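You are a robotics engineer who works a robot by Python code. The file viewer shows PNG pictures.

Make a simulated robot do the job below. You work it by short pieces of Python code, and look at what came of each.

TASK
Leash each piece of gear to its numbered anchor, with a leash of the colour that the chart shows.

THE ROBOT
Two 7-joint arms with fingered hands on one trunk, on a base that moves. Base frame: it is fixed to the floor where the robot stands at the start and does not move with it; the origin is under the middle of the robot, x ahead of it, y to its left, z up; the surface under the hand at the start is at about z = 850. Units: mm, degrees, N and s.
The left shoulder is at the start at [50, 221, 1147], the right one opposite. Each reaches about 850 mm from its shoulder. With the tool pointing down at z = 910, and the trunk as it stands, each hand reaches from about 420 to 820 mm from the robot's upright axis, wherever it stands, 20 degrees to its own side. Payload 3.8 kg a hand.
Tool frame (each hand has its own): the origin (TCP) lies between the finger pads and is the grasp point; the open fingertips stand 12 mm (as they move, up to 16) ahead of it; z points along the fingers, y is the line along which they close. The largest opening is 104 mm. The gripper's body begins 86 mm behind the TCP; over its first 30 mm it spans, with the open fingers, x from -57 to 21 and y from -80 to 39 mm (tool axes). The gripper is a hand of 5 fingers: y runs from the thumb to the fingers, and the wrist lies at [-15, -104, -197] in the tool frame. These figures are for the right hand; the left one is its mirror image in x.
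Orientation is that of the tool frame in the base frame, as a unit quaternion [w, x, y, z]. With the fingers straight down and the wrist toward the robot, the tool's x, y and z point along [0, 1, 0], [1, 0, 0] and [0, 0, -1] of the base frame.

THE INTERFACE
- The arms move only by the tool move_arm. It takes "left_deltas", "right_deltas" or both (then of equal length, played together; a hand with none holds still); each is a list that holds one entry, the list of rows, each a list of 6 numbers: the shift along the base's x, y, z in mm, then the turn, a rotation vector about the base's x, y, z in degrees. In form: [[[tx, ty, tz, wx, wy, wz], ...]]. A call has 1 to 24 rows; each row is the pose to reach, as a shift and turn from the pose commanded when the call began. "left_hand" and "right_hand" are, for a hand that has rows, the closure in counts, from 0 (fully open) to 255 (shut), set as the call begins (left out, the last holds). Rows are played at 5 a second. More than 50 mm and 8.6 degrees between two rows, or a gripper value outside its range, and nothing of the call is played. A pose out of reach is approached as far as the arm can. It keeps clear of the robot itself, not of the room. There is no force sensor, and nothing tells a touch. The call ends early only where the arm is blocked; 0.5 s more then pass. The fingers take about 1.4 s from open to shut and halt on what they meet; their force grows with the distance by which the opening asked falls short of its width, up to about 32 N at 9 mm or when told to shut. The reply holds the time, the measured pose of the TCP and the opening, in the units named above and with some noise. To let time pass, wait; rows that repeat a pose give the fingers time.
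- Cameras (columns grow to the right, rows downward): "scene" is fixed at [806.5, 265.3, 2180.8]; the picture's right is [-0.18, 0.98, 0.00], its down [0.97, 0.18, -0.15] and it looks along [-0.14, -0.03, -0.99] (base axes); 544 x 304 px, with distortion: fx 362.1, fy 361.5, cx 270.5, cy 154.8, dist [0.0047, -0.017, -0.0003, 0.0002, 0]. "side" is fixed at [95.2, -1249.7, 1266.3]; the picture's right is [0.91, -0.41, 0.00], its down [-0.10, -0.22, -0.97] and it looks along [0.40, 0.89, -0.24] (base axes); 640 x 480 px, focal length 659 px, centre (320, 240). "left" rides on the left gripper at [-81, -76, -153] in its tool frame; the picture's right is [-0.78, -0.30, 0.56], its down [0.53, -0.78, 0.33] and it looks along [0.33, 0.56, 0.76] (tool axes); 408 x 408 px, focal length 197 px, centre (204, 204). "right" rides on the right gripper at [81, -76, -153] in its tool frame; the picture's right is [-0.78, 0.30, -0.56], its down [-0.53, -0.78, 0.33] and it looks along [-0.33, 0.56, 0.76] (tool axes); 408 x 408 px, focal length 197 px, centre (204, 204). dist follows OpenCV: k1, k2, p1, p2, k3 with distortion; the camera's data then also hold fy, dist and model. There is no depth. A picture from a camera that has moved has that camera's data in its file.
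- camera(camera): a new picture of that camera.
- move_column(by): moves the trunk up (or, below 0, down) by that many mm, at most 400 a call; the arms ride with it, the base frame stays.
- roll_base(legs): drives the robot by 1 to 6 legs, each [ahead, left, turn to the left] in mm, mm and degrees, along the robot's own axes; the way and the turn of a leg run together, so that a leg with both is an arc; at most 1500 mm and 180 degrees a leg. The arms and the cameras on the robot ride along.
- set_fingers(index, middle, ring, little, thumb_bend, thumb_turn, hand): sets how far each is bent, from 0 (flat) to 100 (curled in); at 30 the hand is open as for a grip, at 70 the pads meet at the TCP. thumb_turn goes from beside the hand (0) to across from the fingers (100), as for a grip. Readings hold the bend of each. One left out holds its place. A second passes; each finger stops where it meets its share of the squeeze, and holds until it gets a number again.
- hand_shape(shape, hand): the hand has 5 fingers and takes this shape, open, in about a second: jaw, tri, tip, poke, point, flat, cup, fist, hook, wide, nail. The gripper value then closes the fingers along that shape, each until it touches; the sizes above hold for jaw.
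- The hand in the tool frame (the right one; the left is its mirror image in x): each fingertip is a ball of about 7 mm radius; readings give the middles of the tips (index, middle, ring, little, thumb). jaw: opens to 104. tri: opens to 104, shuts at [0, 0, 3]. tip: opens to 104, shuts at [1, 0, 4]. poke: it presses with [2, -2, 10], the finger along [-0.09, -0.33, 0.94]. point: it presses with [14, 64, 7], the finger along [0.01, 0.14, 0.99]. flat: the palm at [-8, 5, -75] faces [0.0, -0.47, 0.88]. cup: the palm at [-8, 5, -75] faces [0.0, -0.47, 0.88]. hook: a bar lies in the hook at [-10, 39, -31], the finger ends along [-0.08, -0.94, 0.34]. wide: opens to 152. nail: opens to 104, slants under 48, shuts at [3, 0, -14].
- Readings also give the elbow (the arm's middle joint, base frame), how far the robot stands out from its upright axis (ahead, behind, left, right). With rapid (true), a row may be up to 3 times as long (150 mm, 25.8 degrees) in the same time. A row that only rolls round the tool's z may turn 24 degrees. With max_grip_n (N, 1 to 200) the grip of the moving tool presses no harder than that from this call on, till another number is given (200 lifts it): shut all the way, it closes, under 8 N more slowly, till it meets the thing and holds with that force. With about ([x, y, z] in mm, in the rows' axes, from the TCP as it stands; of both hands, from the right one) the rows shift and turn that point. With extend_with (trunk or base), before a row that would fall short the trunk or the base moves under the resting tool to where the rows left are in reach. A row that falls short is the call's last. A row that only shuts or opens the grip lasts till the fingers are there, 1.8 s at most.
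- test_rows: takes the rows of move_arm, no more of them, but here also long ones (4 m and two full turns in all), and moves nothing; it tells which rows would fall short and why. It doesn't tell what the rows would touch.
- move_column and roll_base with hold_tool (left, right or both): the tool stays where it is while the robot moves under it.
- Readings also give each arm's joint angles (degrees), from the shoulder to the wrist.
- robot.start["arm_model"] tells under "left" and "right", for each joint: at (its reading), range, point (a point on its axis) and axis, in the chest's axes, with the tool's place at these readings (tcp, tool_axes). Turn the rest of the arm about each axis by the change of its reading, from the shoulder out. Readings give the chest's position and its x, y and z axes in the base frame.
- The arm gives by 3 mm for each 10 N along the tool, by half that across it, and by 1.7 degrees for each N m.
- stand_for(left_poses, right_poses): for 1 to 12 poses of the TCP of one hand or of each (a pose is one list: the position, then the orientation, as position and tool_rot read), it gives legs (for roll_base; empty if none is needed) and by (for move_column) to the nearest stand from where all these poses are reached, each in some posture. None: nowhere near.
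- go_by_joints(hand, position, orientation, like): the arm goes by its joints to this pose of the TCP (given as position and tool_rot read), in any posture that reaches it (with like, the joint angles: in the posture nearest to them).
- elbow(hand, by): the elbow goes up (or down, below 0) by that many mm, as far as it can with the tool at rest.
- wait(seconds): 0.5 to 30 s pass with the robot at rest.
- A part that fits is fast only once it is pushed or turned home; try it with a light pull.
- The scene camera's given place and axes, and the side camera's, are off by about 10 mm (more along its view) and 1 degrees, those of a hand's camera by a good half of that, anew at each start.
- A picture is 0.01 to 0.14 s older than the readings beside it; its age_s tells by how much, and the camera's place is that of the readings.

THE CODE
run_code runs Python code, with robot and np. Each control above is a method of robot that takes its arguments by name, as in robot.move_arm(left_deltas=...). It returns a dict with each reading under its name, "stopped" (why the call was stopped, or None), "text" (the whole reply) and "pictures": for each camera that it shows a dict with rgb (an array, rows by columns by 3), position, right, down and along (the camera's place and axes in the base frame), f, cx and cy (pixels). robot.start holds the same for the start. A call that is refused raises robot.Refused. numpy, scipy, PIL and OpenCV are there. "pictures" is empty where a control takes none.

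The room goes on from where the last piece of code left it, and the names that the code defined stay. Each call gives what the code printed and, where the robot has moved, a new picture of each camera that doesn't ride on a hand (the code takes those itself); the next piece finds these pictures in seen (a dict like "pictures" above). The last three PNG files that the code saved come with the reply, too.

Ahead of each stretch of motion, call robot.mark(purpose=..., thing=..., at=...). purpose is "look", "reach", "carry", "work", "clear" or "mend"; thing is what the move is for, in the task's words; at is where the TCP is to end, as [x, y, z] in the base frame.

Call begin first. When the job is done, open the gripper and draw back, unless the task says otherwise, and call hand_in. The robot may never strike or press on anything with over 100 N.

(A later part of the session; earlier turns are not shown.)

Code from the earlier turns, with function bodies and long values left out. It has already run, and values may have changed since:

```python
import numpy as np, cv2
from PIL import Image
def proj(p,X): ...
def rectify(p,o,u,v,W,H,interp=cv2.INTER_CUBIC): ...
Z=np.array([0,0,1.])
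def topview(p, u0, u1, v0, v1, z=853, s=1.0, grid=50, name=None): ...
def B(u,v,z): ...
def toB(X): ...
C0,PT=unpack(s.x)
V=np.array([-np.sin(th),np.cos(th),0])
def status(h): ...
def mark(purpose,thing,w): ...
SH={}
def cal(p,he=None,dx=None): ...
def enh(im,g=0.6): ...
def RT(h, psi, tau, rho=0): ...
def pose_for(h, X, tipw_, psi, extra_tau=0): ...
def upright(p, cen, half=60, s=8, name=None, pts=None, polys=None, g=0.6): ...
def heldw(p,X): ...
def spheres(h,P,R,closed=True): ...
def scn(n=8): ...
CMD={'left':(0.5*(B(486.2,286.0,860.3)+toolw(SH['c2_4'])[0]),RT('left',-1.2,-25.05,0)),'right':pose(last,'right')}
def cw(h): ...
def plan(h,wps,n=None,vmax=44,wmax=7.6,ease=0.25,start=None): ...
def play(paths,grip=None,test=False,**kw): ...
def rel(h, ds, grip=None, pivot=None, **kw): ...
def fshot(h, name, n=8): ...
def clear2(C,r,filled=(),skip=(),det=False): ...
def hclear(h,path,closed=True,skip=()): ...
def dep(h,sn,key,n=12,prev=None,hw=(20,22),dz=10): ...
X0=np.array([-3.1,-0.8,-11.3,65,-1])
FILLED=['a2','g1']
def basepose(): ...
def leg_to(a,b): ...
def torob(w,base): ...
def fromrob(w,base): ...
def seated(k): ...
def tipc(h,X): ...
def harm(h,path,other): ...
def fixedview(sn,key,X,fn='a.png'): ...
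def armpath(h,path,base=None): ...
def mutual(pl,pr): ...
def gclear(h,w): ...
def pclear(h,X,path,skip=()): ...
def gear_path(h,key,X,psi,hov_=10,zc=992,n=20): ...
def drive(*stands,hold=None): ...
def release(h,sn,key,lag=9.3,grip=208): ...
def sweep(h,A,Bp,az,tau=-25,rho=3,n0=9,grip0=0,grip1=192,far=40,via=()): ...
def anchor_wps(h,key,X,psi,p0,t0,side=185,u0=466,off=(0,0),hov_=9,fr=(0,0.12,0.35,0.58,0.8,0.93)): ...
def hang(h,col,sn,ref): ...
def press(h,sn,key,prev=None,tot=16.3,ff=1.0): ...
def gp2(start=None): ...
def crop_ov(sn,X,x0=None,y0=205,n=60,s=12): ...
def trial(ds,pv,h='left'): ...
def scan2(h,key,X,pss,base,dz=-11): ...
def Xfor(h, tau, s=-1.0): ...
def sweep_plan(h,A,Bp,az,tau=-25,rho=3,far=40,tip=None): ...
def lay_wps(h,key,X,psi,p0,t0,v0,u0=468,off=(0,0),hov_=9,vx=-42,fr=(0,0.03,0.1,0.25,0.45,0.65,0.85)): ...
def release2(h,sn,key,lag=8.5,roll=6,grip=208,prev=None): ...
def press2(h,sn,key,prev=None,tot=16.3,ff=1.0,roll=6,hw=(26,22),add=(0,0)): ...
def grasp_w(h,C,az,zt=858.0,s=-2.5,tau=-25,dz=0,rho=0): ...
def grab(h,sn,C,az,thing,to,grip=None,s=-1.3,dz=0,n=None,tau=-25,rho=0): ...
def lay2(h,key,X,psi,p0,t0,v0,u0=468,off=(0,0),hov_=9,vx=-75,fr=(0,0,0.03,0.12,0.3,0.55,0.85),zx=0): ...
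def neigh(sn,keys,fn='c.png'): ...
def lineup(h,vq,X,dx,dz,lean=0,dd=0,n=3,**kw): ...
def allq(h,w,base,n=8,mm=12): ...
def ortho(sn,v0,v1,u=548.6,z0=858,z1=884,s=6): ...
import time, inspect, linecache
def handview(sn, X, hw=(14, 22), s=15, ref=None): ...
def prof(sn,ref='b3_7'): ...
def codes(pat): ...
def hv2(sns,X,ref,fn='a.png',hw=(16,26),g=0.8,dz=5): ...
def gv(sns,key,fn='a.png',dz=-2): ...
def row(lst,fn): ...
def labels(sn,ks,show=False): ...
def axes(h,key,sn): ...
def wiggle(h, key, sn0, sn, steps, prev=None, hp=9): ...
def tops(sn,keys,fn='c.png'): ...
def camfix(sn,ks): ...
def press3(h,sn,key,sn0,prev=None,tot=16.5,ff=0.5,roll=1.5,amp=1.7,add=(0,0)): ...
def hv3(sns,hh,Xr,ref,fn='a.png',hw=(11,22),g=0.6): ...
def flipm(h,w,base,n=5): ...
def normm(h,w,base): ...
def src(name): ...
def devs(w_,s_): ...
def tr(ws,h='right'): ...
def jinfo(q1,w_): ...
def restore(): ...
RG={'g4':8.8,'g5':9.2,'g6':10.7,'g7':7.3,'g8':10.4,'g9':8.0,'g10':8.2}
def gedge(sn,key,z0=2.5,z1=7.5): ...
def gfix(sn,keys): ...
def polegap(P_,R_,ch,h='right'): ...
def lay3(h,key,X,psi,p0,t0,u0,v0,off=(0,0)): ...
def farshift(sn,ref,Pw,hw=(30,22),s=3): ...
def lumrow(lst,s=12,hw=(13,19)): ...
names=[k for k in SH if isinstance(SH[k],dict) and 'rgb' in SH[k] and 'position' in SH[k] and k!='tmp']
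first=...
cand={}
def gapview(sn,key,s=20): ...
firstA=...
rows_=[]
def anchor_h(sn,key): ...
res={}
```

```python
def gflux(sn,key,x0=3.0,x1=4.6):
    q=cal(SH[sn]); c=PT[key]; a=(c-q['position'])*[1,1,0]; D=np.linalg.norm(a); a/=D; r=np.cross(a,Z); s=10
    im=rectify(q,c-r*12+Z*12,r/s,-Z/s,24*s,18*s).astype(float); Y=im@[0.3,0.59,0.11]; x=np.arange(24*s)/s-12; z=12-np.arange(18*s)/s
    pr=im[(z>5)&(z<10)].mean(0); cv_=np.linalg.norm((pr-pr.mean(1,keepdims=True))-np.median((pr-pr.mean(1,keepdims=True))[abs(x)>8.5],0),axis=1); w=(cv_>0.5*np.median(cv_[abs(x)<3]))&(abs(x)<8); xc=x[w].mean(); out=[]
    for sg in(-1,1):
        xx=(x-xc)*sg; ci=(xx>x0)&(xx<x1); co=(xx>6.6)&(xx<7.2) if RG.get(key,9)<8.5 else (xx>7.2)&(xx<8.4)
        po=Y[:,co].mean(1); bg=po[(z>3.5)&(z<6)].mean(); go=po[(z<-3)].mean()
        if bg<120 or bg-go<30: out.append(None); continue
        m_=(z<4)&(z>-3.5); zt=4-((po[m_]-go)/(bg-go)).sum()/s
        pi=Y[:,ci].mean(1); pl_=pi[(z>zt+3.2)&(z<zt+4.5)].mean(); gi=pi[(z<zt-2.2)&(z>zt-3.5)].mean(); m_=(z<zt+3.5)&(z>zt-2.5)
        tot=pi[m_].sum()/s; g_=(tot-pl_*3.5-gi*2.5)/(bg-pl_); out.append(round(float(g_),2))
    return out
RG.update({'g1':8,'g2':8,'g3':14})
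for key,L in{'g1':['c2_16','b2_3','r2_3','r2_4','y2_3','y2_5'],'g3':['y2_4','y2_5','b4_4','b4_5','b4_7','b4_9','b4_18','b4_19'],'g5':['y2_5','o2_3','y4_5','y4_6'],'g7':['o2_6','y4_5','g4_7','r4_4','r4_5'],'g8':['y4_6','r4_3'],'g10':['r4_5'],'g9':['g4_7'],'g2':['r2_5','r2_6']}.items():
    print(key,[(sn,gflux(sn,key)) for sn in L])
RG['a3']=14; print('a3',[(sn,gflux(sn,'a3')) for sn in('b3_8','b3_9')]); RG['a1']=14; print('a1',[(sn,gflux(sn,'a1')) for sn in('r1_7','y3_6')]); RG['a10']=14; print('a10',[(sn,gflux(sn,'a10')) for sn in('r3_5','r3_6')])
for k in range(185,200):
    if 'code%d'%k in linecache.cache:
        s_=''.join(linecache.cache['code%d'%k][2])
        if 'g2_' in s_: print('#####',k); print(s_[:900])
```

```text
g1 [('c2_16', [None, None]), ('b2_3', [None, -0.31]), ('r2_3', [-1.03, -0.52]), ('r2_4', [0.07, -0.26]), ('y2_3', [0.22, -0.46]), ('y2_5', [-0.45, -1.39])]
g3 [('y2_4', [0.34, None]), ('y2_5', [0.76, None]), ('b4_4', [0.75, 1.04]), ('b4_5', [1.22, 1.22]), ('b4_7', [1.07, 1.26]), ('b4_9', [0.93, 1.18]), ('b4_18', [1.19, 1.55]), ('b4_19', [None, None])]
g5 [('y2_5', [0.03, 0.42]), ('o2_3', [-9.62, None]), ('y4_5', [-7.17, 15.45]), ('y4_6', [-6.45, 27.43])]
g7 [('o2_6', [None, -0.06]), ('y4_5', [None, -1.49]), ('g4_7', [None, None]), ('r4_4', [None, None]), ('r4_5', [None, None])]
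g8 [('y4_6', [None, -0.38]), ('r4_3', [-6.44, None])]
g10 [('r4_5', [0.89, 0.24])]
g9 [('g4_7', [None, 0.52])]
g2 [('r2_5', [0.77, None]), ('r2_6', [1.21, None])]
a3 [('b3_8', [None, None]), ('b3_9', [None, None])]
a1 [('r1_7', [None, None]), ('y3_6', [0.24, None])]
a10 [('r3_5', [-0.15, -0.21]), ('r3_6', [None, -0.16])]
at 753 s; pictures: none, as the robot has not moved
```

```python
h='left'; print({k:toB(PT[k]).round(1).tolist() for k in('g1','g2','g3','g4','g5')})
X=X0.copy(); SB=(-3,165,9); b0=basepose()
scan2(h,'g3',X0,(-15,-20,-25,-30,-35),SB,dz=-5.5)
psi=-25; wp=pose_for(h,X0,PT['g3']-Z*5.0,psi); print(np.round(wp,1),'pinch over top',toB(B(*wp[:3])+RT(h,*wp[3:])@X0[:3]-PT['g3']).round(1))
R_=RT(h,*wp[3:]); zh=toB(R_[:,2])*[1,1,0]; zh/=np.linalg.norm(zh); pp=np.array(wp[:3])
wtop=tuple(pp-zh*34+[0,0,78])+(psi,wp[4]-4,0); wtn=fromrob(torob(wtop,SB),b0); print(np.round(wtop),np.round(wtn),np.round(cw(h)))
c0=cw(h); p0=np.array(c0[:3]); P,R=CMD[h]; z0=toB(R[:,2])*[1,1,0]; z0/=np.linalg.norm(z0)
pl=plan(h,[tuple(p0-z0*7+[0,0,19])+c0[3:],tuple(p0-z0*22+[0,0,55])+(c0[3],c0[4]-3,0),wtn],n=7,ease=0.35); print(hclear(h,pl)); play({h:pl},test=True)
sweep=[(B(*(np.array(wtn[:3])+f*(np.array(wtop[:3])-wtn[:3]))),R_) for f in np.linspace(0,1,15)]; print('drive',hclear(h,sweep))
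wr=cw('right'); wr2=fromrob(torob(wr,b0),SB); print(np.round(wr2),hclear('right',[(B(*(np.array(wr[:3])+f*(np.array(wr2[:3])-wr[:3]))),CMD['right'][1]) for f in np.linspace(0,1,10)]))
wv=tuple(pp-zh*24+[0,0,4])+wp[3:]
pa=plan(h,[tuple(pp-zh*30+[0,0,30])+(psi,wp[4]-1,-1),wv],n=7,ease=0.35,start=(B(*wtop[:3]),RT(h,*wtop[3:]))); print(hclear(h,pa),hclear(h,plan(h,[wp],n=4,start=pa[-1]),skip=('g3',)))
Image.fromarray(enh(topview(scn(24),520,740,260,520,z=930,s=4),0.7)).save('a.png')
Image.fromarray(upright(cal(SH['y2_5']),PT['g3'],(90,60),6,None,None,None,g=0.7)[0]).save('b.png')
```

```text
{'g1': [673.1, 474.9, 935.6], 'g2': [673.1, 426.8, 916.4], 'g3': [673.0, 378.7, 929.9], 'g4': [672.9, 330.6, 905.8], 'g5': [672.9, 282.6, 933.9]}
-15 [-3.2, 9.0, [563.0, 235.0, 917.0, 3.0], 29.9] ([76, 11, -76, 68, -4, -81, 13], 34, [278, 463, 1044]) cam [551. 236. 931.]
-20 [5.8, 2.0, [673.0, 283.0, 970.0, 3.0], 30.8] ([73, 14, -71, 73, -7, -77, 8], 37, [268, 477, 1030]) cam [539. 247. 931.]
-25 [9.0, 2.0, [673.0, 283.0, 970.0, 3.0], 33.9] ([72, 18, -72, 77, -5, -73, 7], 41, [262, 494, 1031]) cam [528. 259. 931.]
-30 [13.4, 2.0, [673.0, 283.0, 970.0, 3.0], 38.3] ([72, 21, -73, 81, -3, -69, 5], 44, [255, 510, 1031]) cam [518. 272. 931.]
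-35 [10.8, 25.0, [673.0, 331.0, 942.0, 3.0], 43.2] ([72, 24, -73, 84, -1, -64, 3], 47, [247, 525, 1031]) cam [509. 286. 931.]
[678.6 388.8 941.  -25.   65.   -1. ] pinch over top [-0. -0. 13.]
[ 664.  358. 1019.  -25.   61.    0.] [ 666.   26. 1019.  -25.   61.    0.] [678.  51. 938. -26.  65.   0.]
[-2.  0.  9. 24. 41. 53. 55.]
7 rows: every row is in reach
drive [54. 47. 48. 54. 52. 44. 44. 50. 53. 58. 55. 46. 46. 51. 58.]
[ 530.   -4. 1070.   45.    8.   -0.] [180. 180. 177. 173. 173. 173. 173. 173. 175. 165.]
[58. 48. 34. 21.  6.  1.  1.] [3. 4. 7. 9.]
at 753 s; pictures: scene, side, a.png, b.png
```

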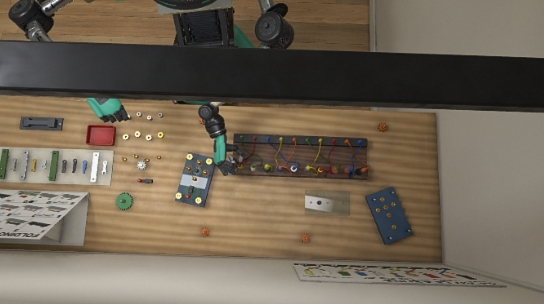

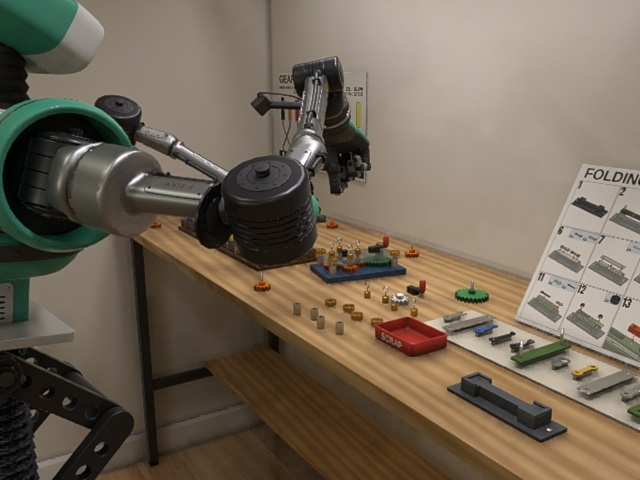

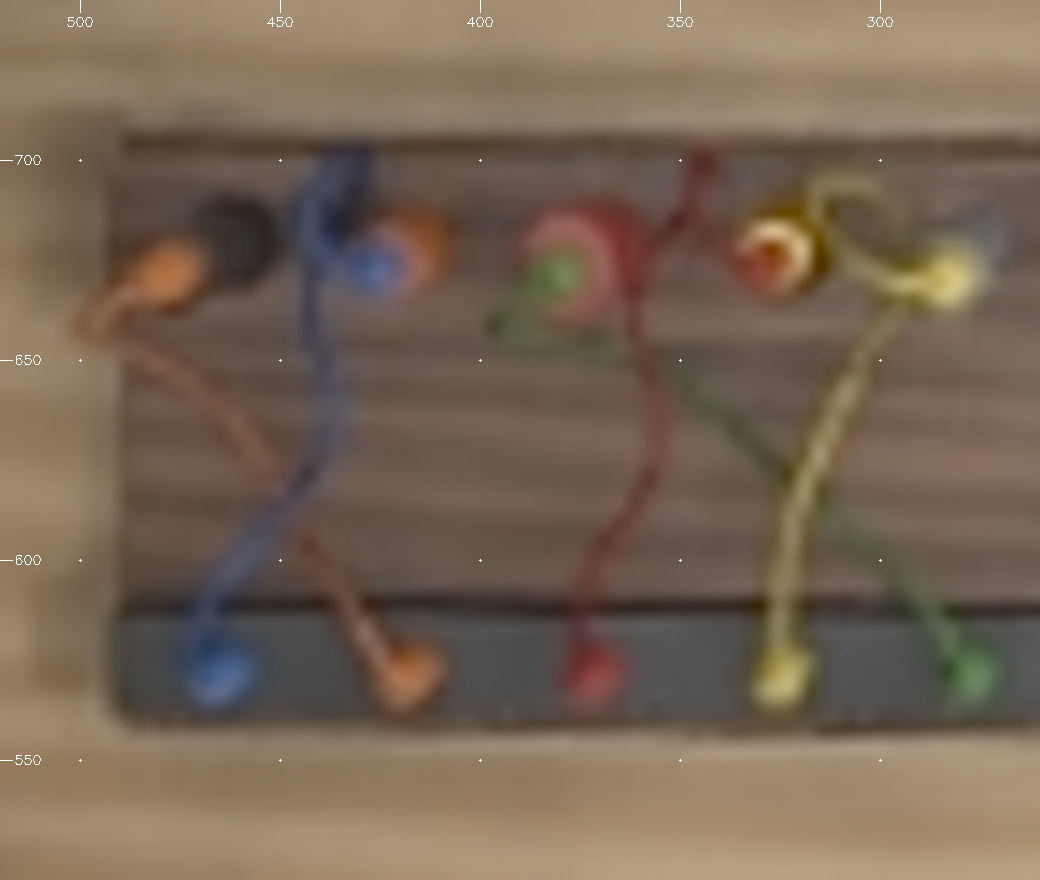

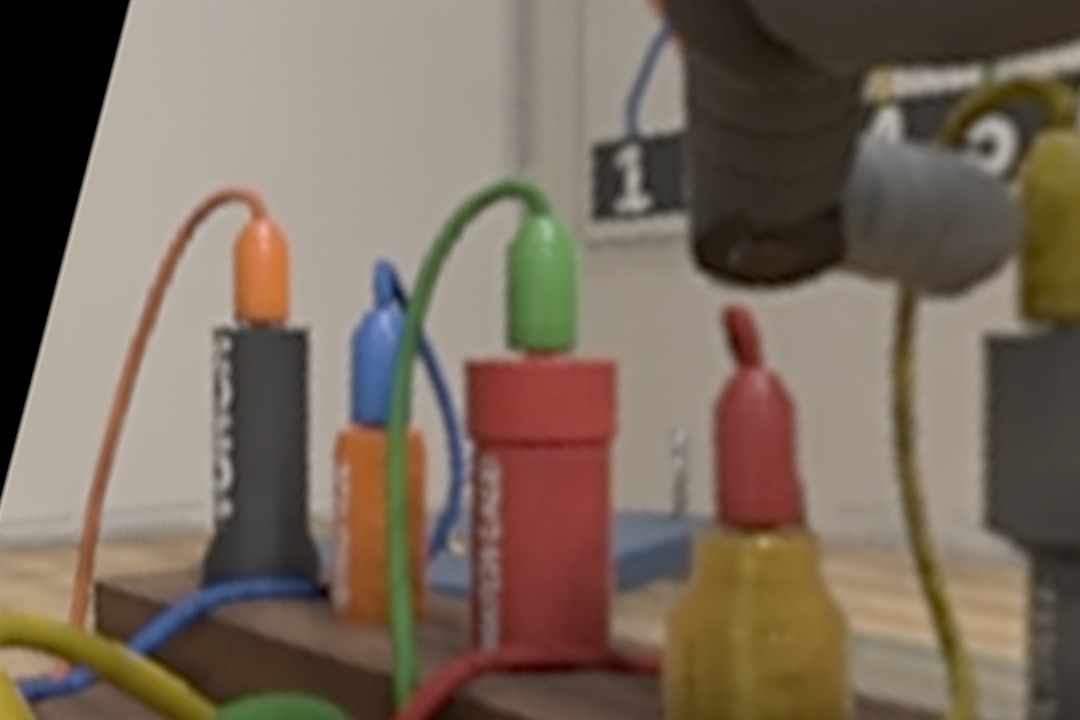

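```python
for psi in(-26,-30,-33):
    wp=pose_for(h,X0,PT['g3']-Z*5.0,psi); wp=wp[:4]+(63,wp[5]); R_=RT(h,*wp[3:]); pp=toB(PT['g3']+Z*13-R_@X0[:3]); wp=tuple(pp)+wp[3:]; zh=toB(R_[:,2])*[1,1,0]; zh/=np.linalg.norm(zh)
    print(psi,[(lambda c_:(float(c_[0]),c_[1],c_[2][:3]))(clear2(*spheres(h,B(*(pp-zh*d+[0,0,u_])),R_),FILLED,('g3',),True)) for d,u_ in((22,30),(18,12),(16,3),(8,1),(0,0),(0,-4))])
```

```text
-26 [(21.5, 13, [673.0, 283.0, 970.0]), (9.5, 13, [673.0, 283.0, 970.0]), (5.5, 2, [673.0, 283.0, 970.0]), (7.1, 2, [673.0, 283.0, 970.0]), (10.8, 2, [673.0, 283.0, 970.0]), (10.4, 2, [673.0, 283.0, 958.0])]
-30 [(23.0, 13, [673.0, 283.0, 970.0]), (11.3, 13, [673.0, 283.0, 970.0]), (9.4, 24, [673.0, 331.0, 942.0]), (11.2, 25, [673.0, 331.0, 942.0]), (14.2, 2, [673.0, 283.0, 970.0]), (13.2, 25, [673.0, 331.0, 942.0])]
-33 [(23.6, 26, [673.0, 283.0, 970.0]), (13.1, 24, [673.0, 331.0, 942.0]), (8.2, 24, [673.0, 331.0, 942.0]), (9.4, 25, [673.0, 331.0, 942.0]), (13.1, 25, [673.0, 331.0, 942.0]), (11.1, 25, [673.0, 331.0, 942.0])]
at 753 s; pictures: none, as the robot has not moved
```

```python
psi=-30; R_=RT(h,psi,63,-1); pp=toB(PT['g3']+Z*13-R_@X0[:3]); wp=tuple(pp)+(psi,63,-1); zh=toB(R_[:,2])*[1,1,0]; zh/=np.linalg.norm(zh)
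wtop=tuple(pp-zh*30+[0,0,78])+(psi,61,0); wtn=fromrob(torob(wtop,SB),b0)
pl=plan(h,[tuple(p0-z0*7+[0,0,19])+c0[3:],tuple(p0-z0*20+[0,0,52])+(c0[3]-1,c0[4]-3,0),wtn],n=7,ease=0.35); print(hclear(h,pl)); assert play({h:pl},test=True)
mark('clear','red leash plug in the glow stick',wtn)
play({h:pl})
mark('reach','green leash plug in the match case, to press it fully home',wp)
drive(SB); status(h); status('right')
fshot(h,'v_0',10); print(gfix('v_0',('g2','g4','g5','g6','g7')[1:]))
wv=tuple(pp-zh*18+[0,0,3])+wp[3:]
pa=plan(h,[tuple(pp-zh*23+[0,0,32])+(psi,62.5,-1),wv],n=7,ease=0.4); print(hclear(h,pa)); assert play({h:pa},test=True)
Image.fromarray(upright(cal(SH['v_0']),PT['g3'],(130,90),4,None,{k:PT[k] for k in('g1','g2','g3','g4','g5','g6')},None,g=0.7)[0]).save('b.png')
```

```text
[-2.  0.  9. 23. 39. 51. 53.]
7 rows: every row is in reach
legs [[50.0, 329.0, 0.0]] base [  1.5 162.8   8.9] stands out [715.0, 388.0, 370.0, 561.0]
left t 757.7 pos [ 664.6  360.7 1018.9] psi,tau,roll [-30.2  61.   -0.3] w 20.0 tips [-2.9, 16.6, -13.6] [-2.5, -18.2, -15.1] el [ 276.  504. 1219.] q [ 114.   20. -115.   87.   35.  -67.   29.]
right t 757.7 pos [ 530.5   -4.5 1068.8] psi,tau,roll [44.8  8.4  0.1] w 13.3 tips [3.1, 14.0, -13.1] [2.1, -16.0, -15.1] el [ 245. -292. 1129.] q [ 79.  70. -48. 116.  82. -78.   5.]
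v_0 read-cmd [-0.6  0.7 -0.4]
(array([0., 0., 0.]), [('g6', np.float64(1.72), np.float64(10.76), np.float64(8.8), -5, 164)])
[56. 47. 32. 19. 12.  9.  8.]
7 rows: every row is in reach
at 758 s; pictures: scene, side, b.png
```

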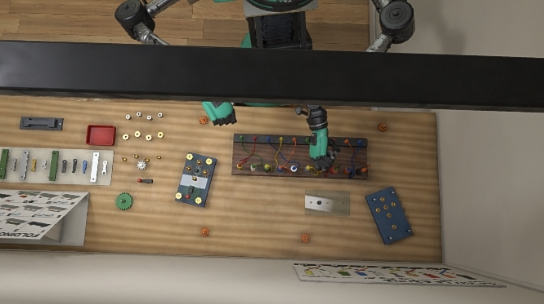

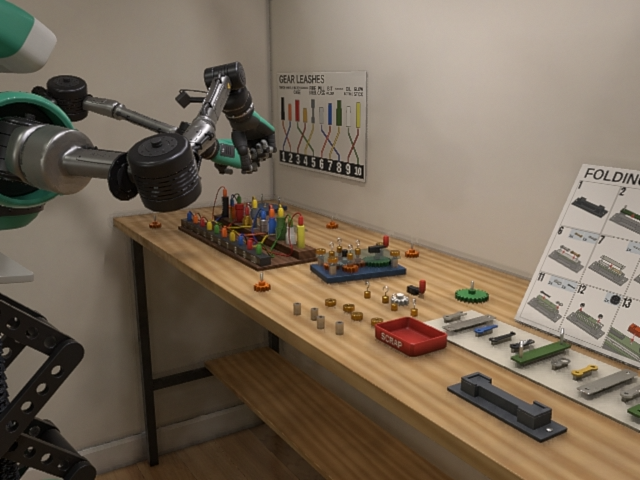

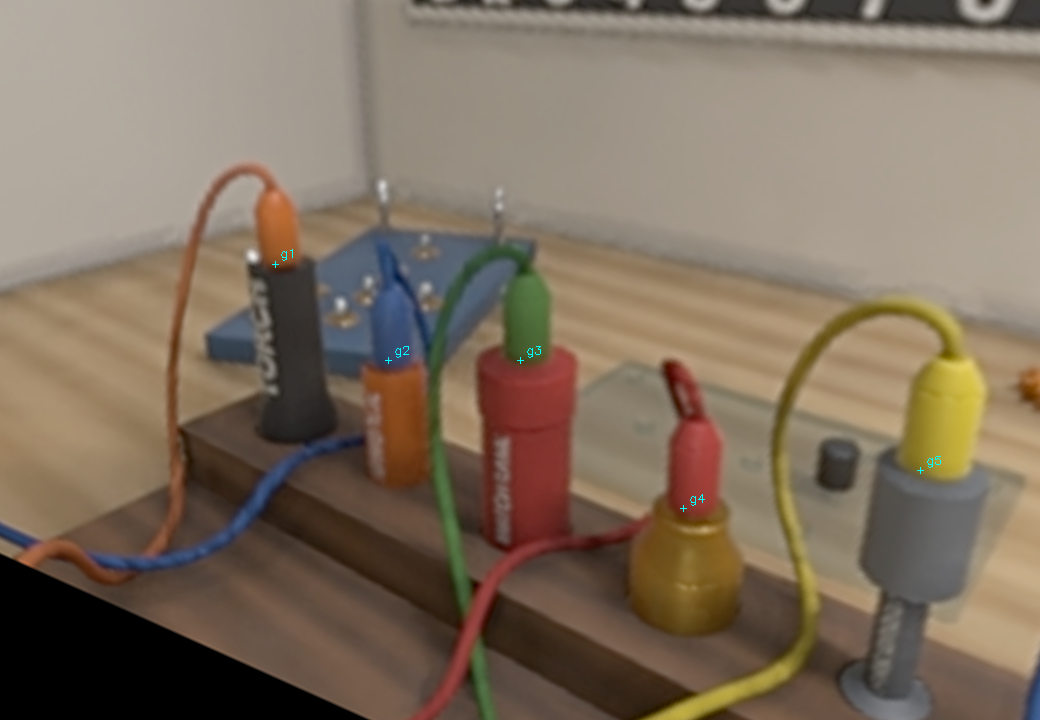

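```python
a_,r_=axes(h,'g3','v_0'); wv=tuple(pp-zh*18+r_*1.5+[0,0,3])+wp[3:]
pa=plan(h,[tuple(pp-zh*23+r_*1.5+[0,0,32])+(psi,62.5,-1),wv],n=7,ease=0.4)
play({h:pa},grip={h:202}); status(h)
fshot(h,'v_1',32)
Image.fromarray(upright(cal(SH['v_1']),PT['g3']+Z*10,(52,34),15,None,{'g3':PT['g3']},None,g=0.6)[0]).save('a.png')
Image.fromarray(row([('v_1',k) for k in('g1','g2','g3','g4','g5','g6')],None)).save('b.png'); neigh('v_1',('g1','g2','g3','g4','g5','g6'))
```

```text
left t 760.2 pos [671.4 372.  944.7] psi,tau,roll [-30.1  63.   -0.9] w 21.7 tips [-3.1, 17.9, -13.7] [-3.1, -18.5, -15.0] el [ 286.  493. 1181.] q [ 106.   18. -119.   83.   24.  -65.   37.]
v_1 read-cmd [-0.1  0.8  0.7]
view az [54, 47, 37, 24, 8, -9]
at 760 s; pictures: scene, side, a.png, b.png, c.png
```

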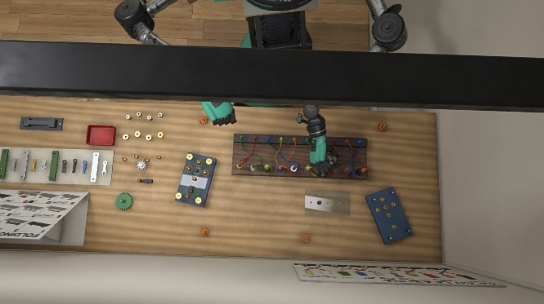

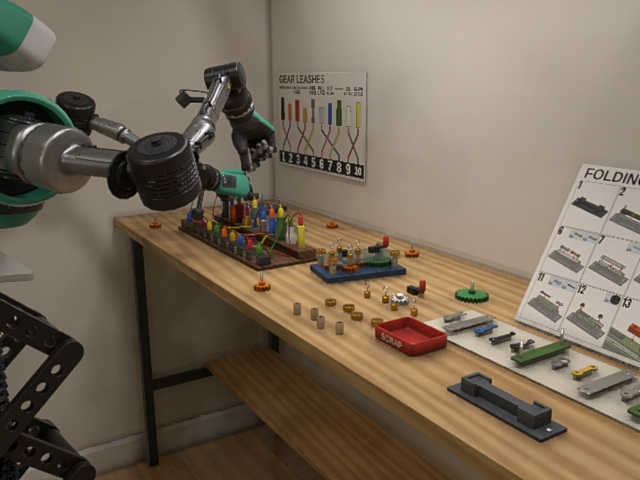

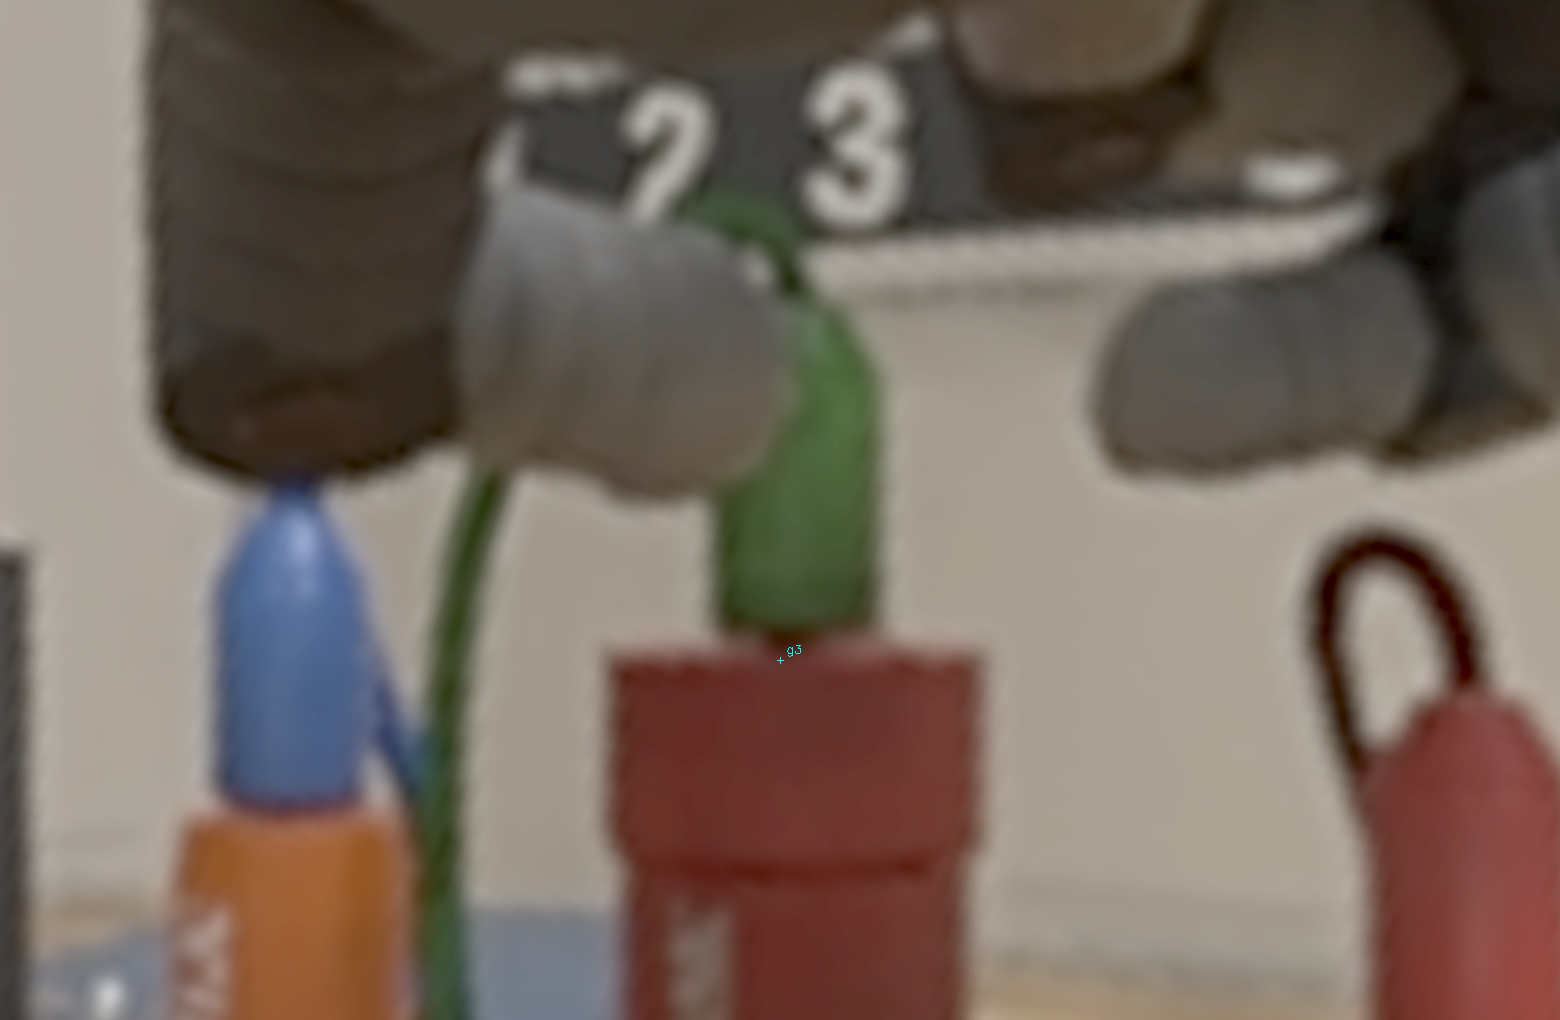

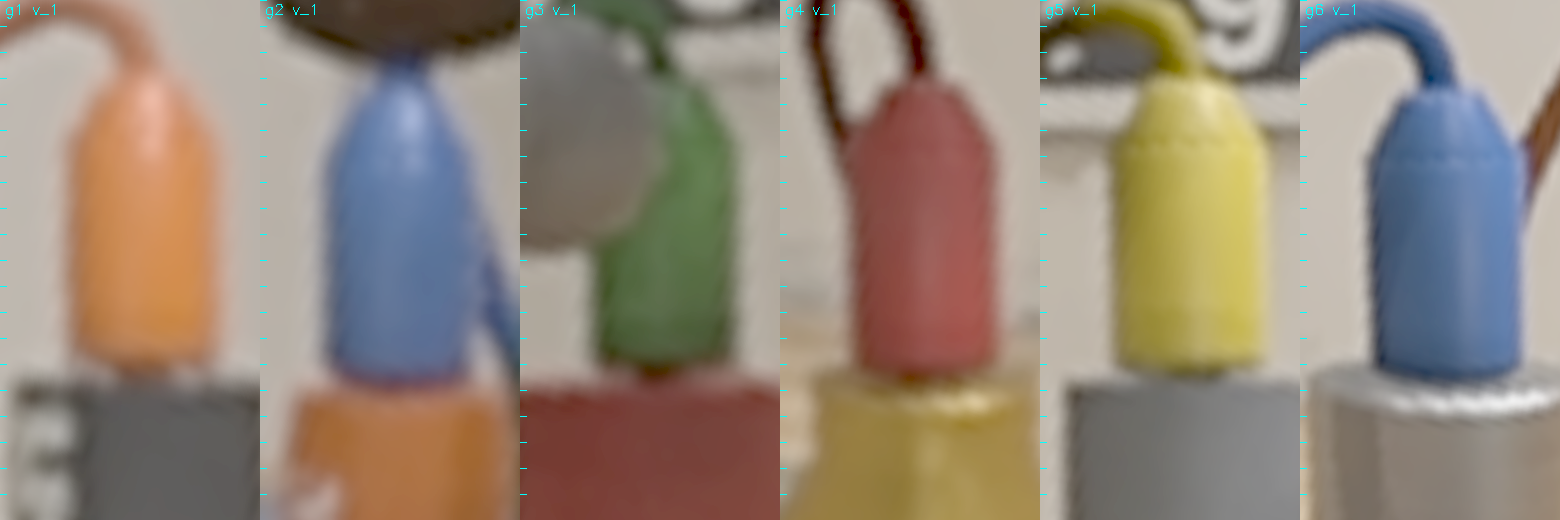

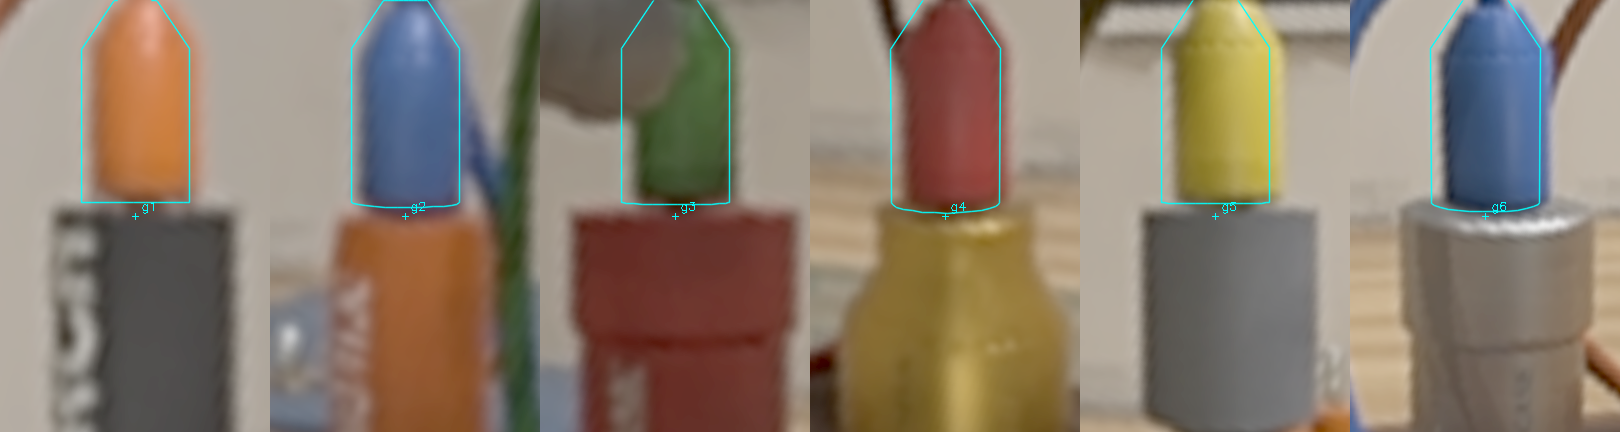

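```python
a_,r_=axes(h,'g3','v_1'); a_=np.array([np.cos(np.radians(35)),np.sin(np.radians(35)),0]); r_=np.array([a_[1],-a_[0],0])
wq=tuple(pp+r_*2.1-a_*1.6)+wp[3:]
mark('reach','green leash plug in the match case, to press it fully home',wq)
play({h:plan(h,[wq],n=4,ease=0.45)}); status(h)
im=dep(h,'v_2','g3',n=24,hw=(26,22))
Image.fromarray(hv3(['y4_6','g4_7','r4_5','v_2'],'left',X0,'o2_2',hw=(20,22))).save('b.png')
F,dd_=heldw(SH['v_2'],X0); e=toB(F-PT['g3']); print(e.round(1),e@a_,e@r_)
```

```text
left t 761.4 pos [680.4 385.1 938.9] psi,tau,roll [-30.1  63.   -0.9] w 21.7 tips [-3.1, 17.9, -13.7] [-3.1, -18.5, -15.0] el [ 282.  502. 1177.] q [ 105.   18. -119.   81.   23.  -62.   36.]
v_2 lag(read-cmd) [ 0.3 -0.2 -1.6] w 21.7 [-3.1, 17.9, -13.7] [-3.1, -18.5, -15.0]
[ 0.  -3.1  2.4] -1.7381053547342549 2.5110058842409133
at 761 s; pictures: scene, side, a.png, b.png
```

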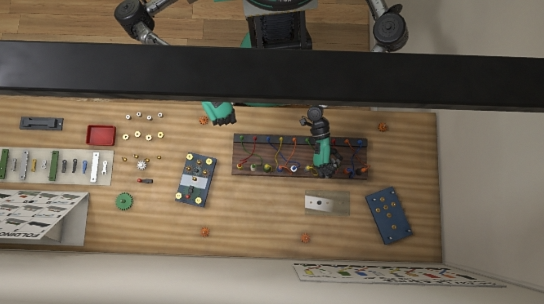

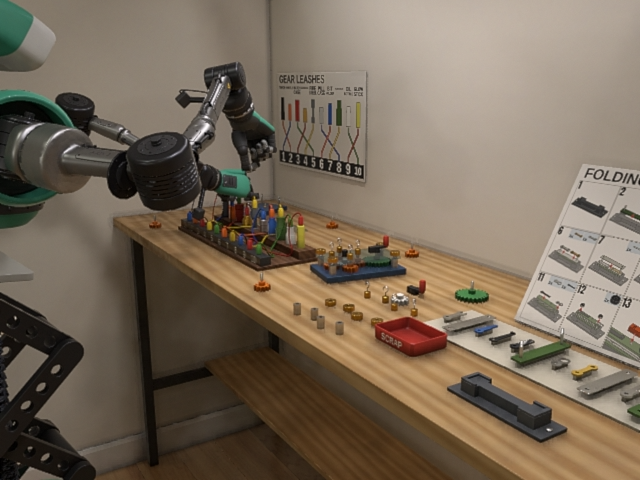

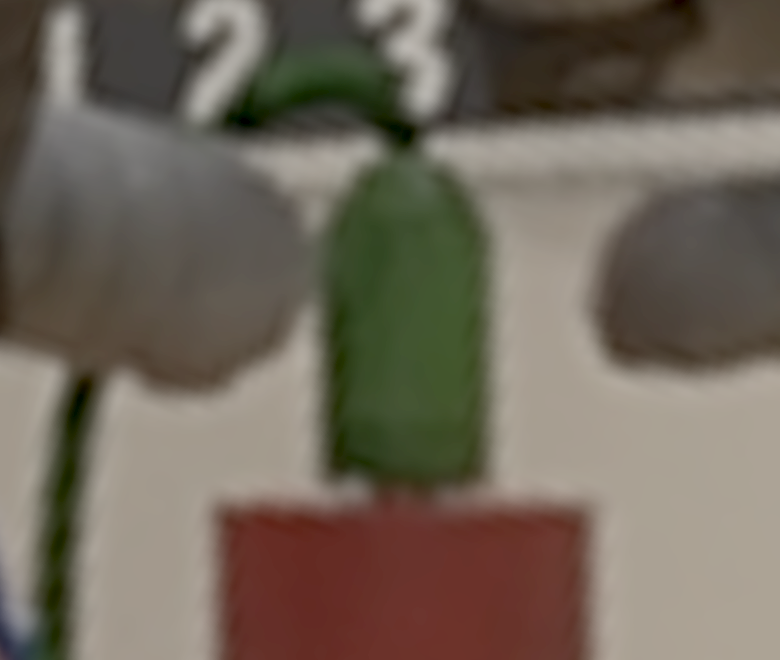

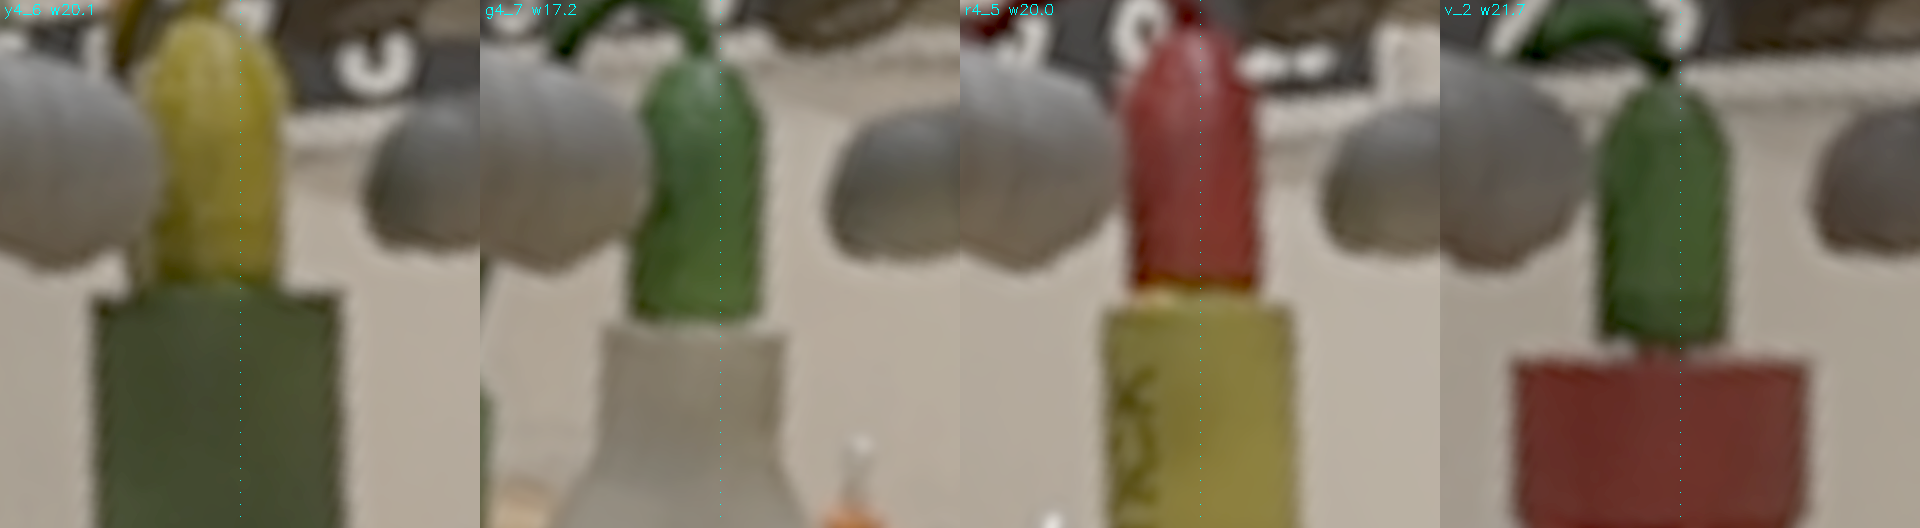

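```python
mark('work','green leash plug in the match case, press it home',np.array(cw(h)[:3])-[0,0,9])
rel(h,[tuple(-Z*1.5),tuple(-Z*2.0)]); rel(h,[(0,0,0)],grip=255,max_grip_n=16); status(h)
im1=dep(h,'v_3','g3',n=24,prev=im,hw=(26,22)); gv(('v_2','v_3'),'g3','b.png')
```

```text
left t 763.5 pos [679.2 385.4 939.8] psi,tau,roll [-30.1  63.   -0.9] w 3.1 tips [-5.8, 3.0, -17.2] [-2.1, -7.2, -17.6] el [ 284.  497. 1174.] q [ 105.   18. -119.   81.   23.  -62.   36.]
v_3 lag(read-cmd) [-0.4 -0.2  0.8] w 3.1 [-5.8, 3.0, -17.2] [-2.1, -7.2, -17.6]
at 764 s; pictures: scene, side, a.png, b.png
```

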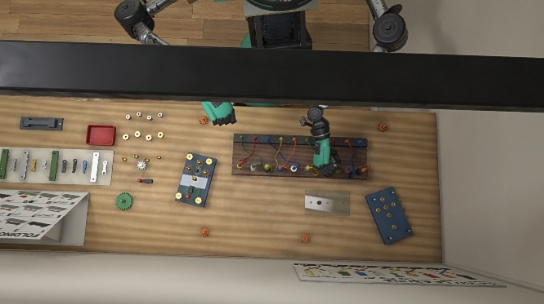

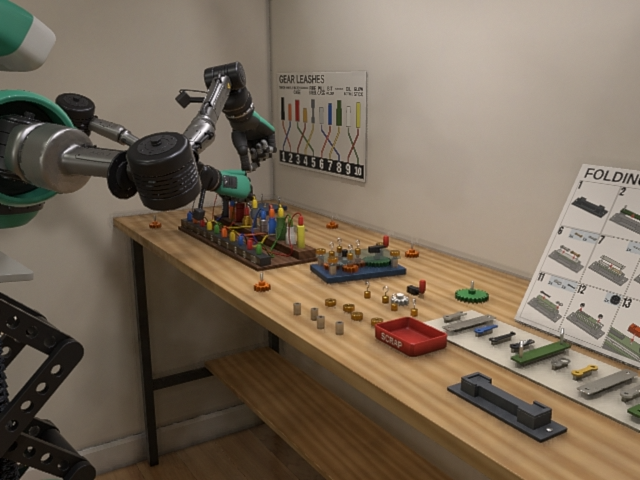

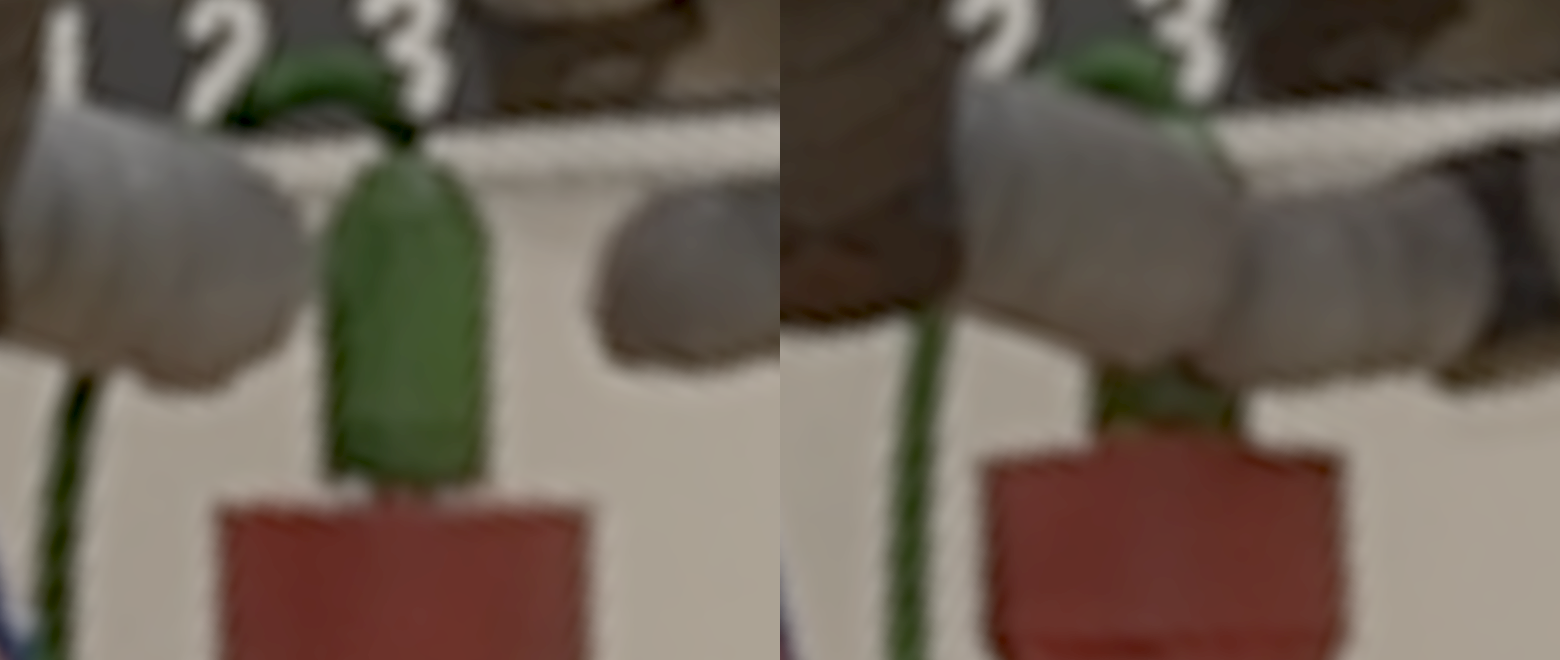

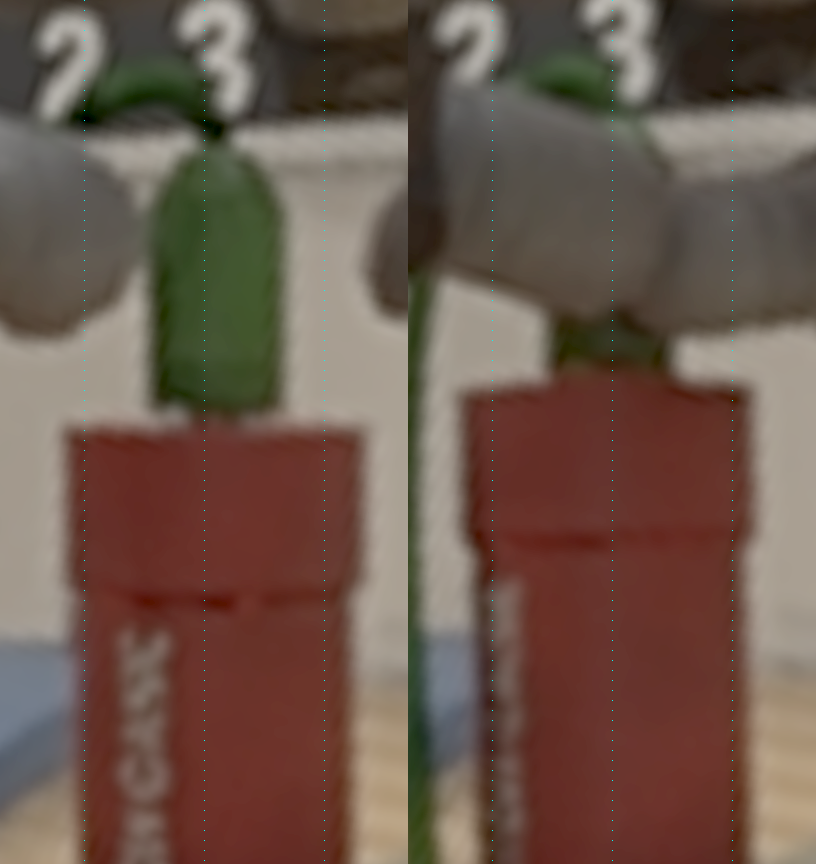

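```python
Image.fromarray(upright(cal(SH['v_3']),PT['g3']-Z*15,(60,55),8,None,None,None,g=0.7)[0]).save('c.png')
mark('mend','match case, let it stand upright',cw(h)[:3])
rel(h,[(0,0,0)],grip=206); status(h)
im=dep(h,'v_4','g3',n=24,prev=im,hw=(26,22)); gv(('v_2','v_3','v_4'),'g3','b.png',dz=-20)
```

```text
left t 764.9 pos [679.5 386.  939.9] psi,tau,roll [-30.1  63.   -0.9] w 19.6 tips [-3.1, 16.8, -13.8] [-3.0, -18.2, -15.4] el [ 284.  497. 1174.] q [ 105.   18. -119.   80.   23.  -62.   36.]
v_4 lag(read-cmd) [-0.2  0.3  0.9] w 19.6 [-3.1, 16.8, -13.8] [-3.0, -18.2, -15.4]
at 765 s; pictures: scene, side, c.png, a.png, b.png
```

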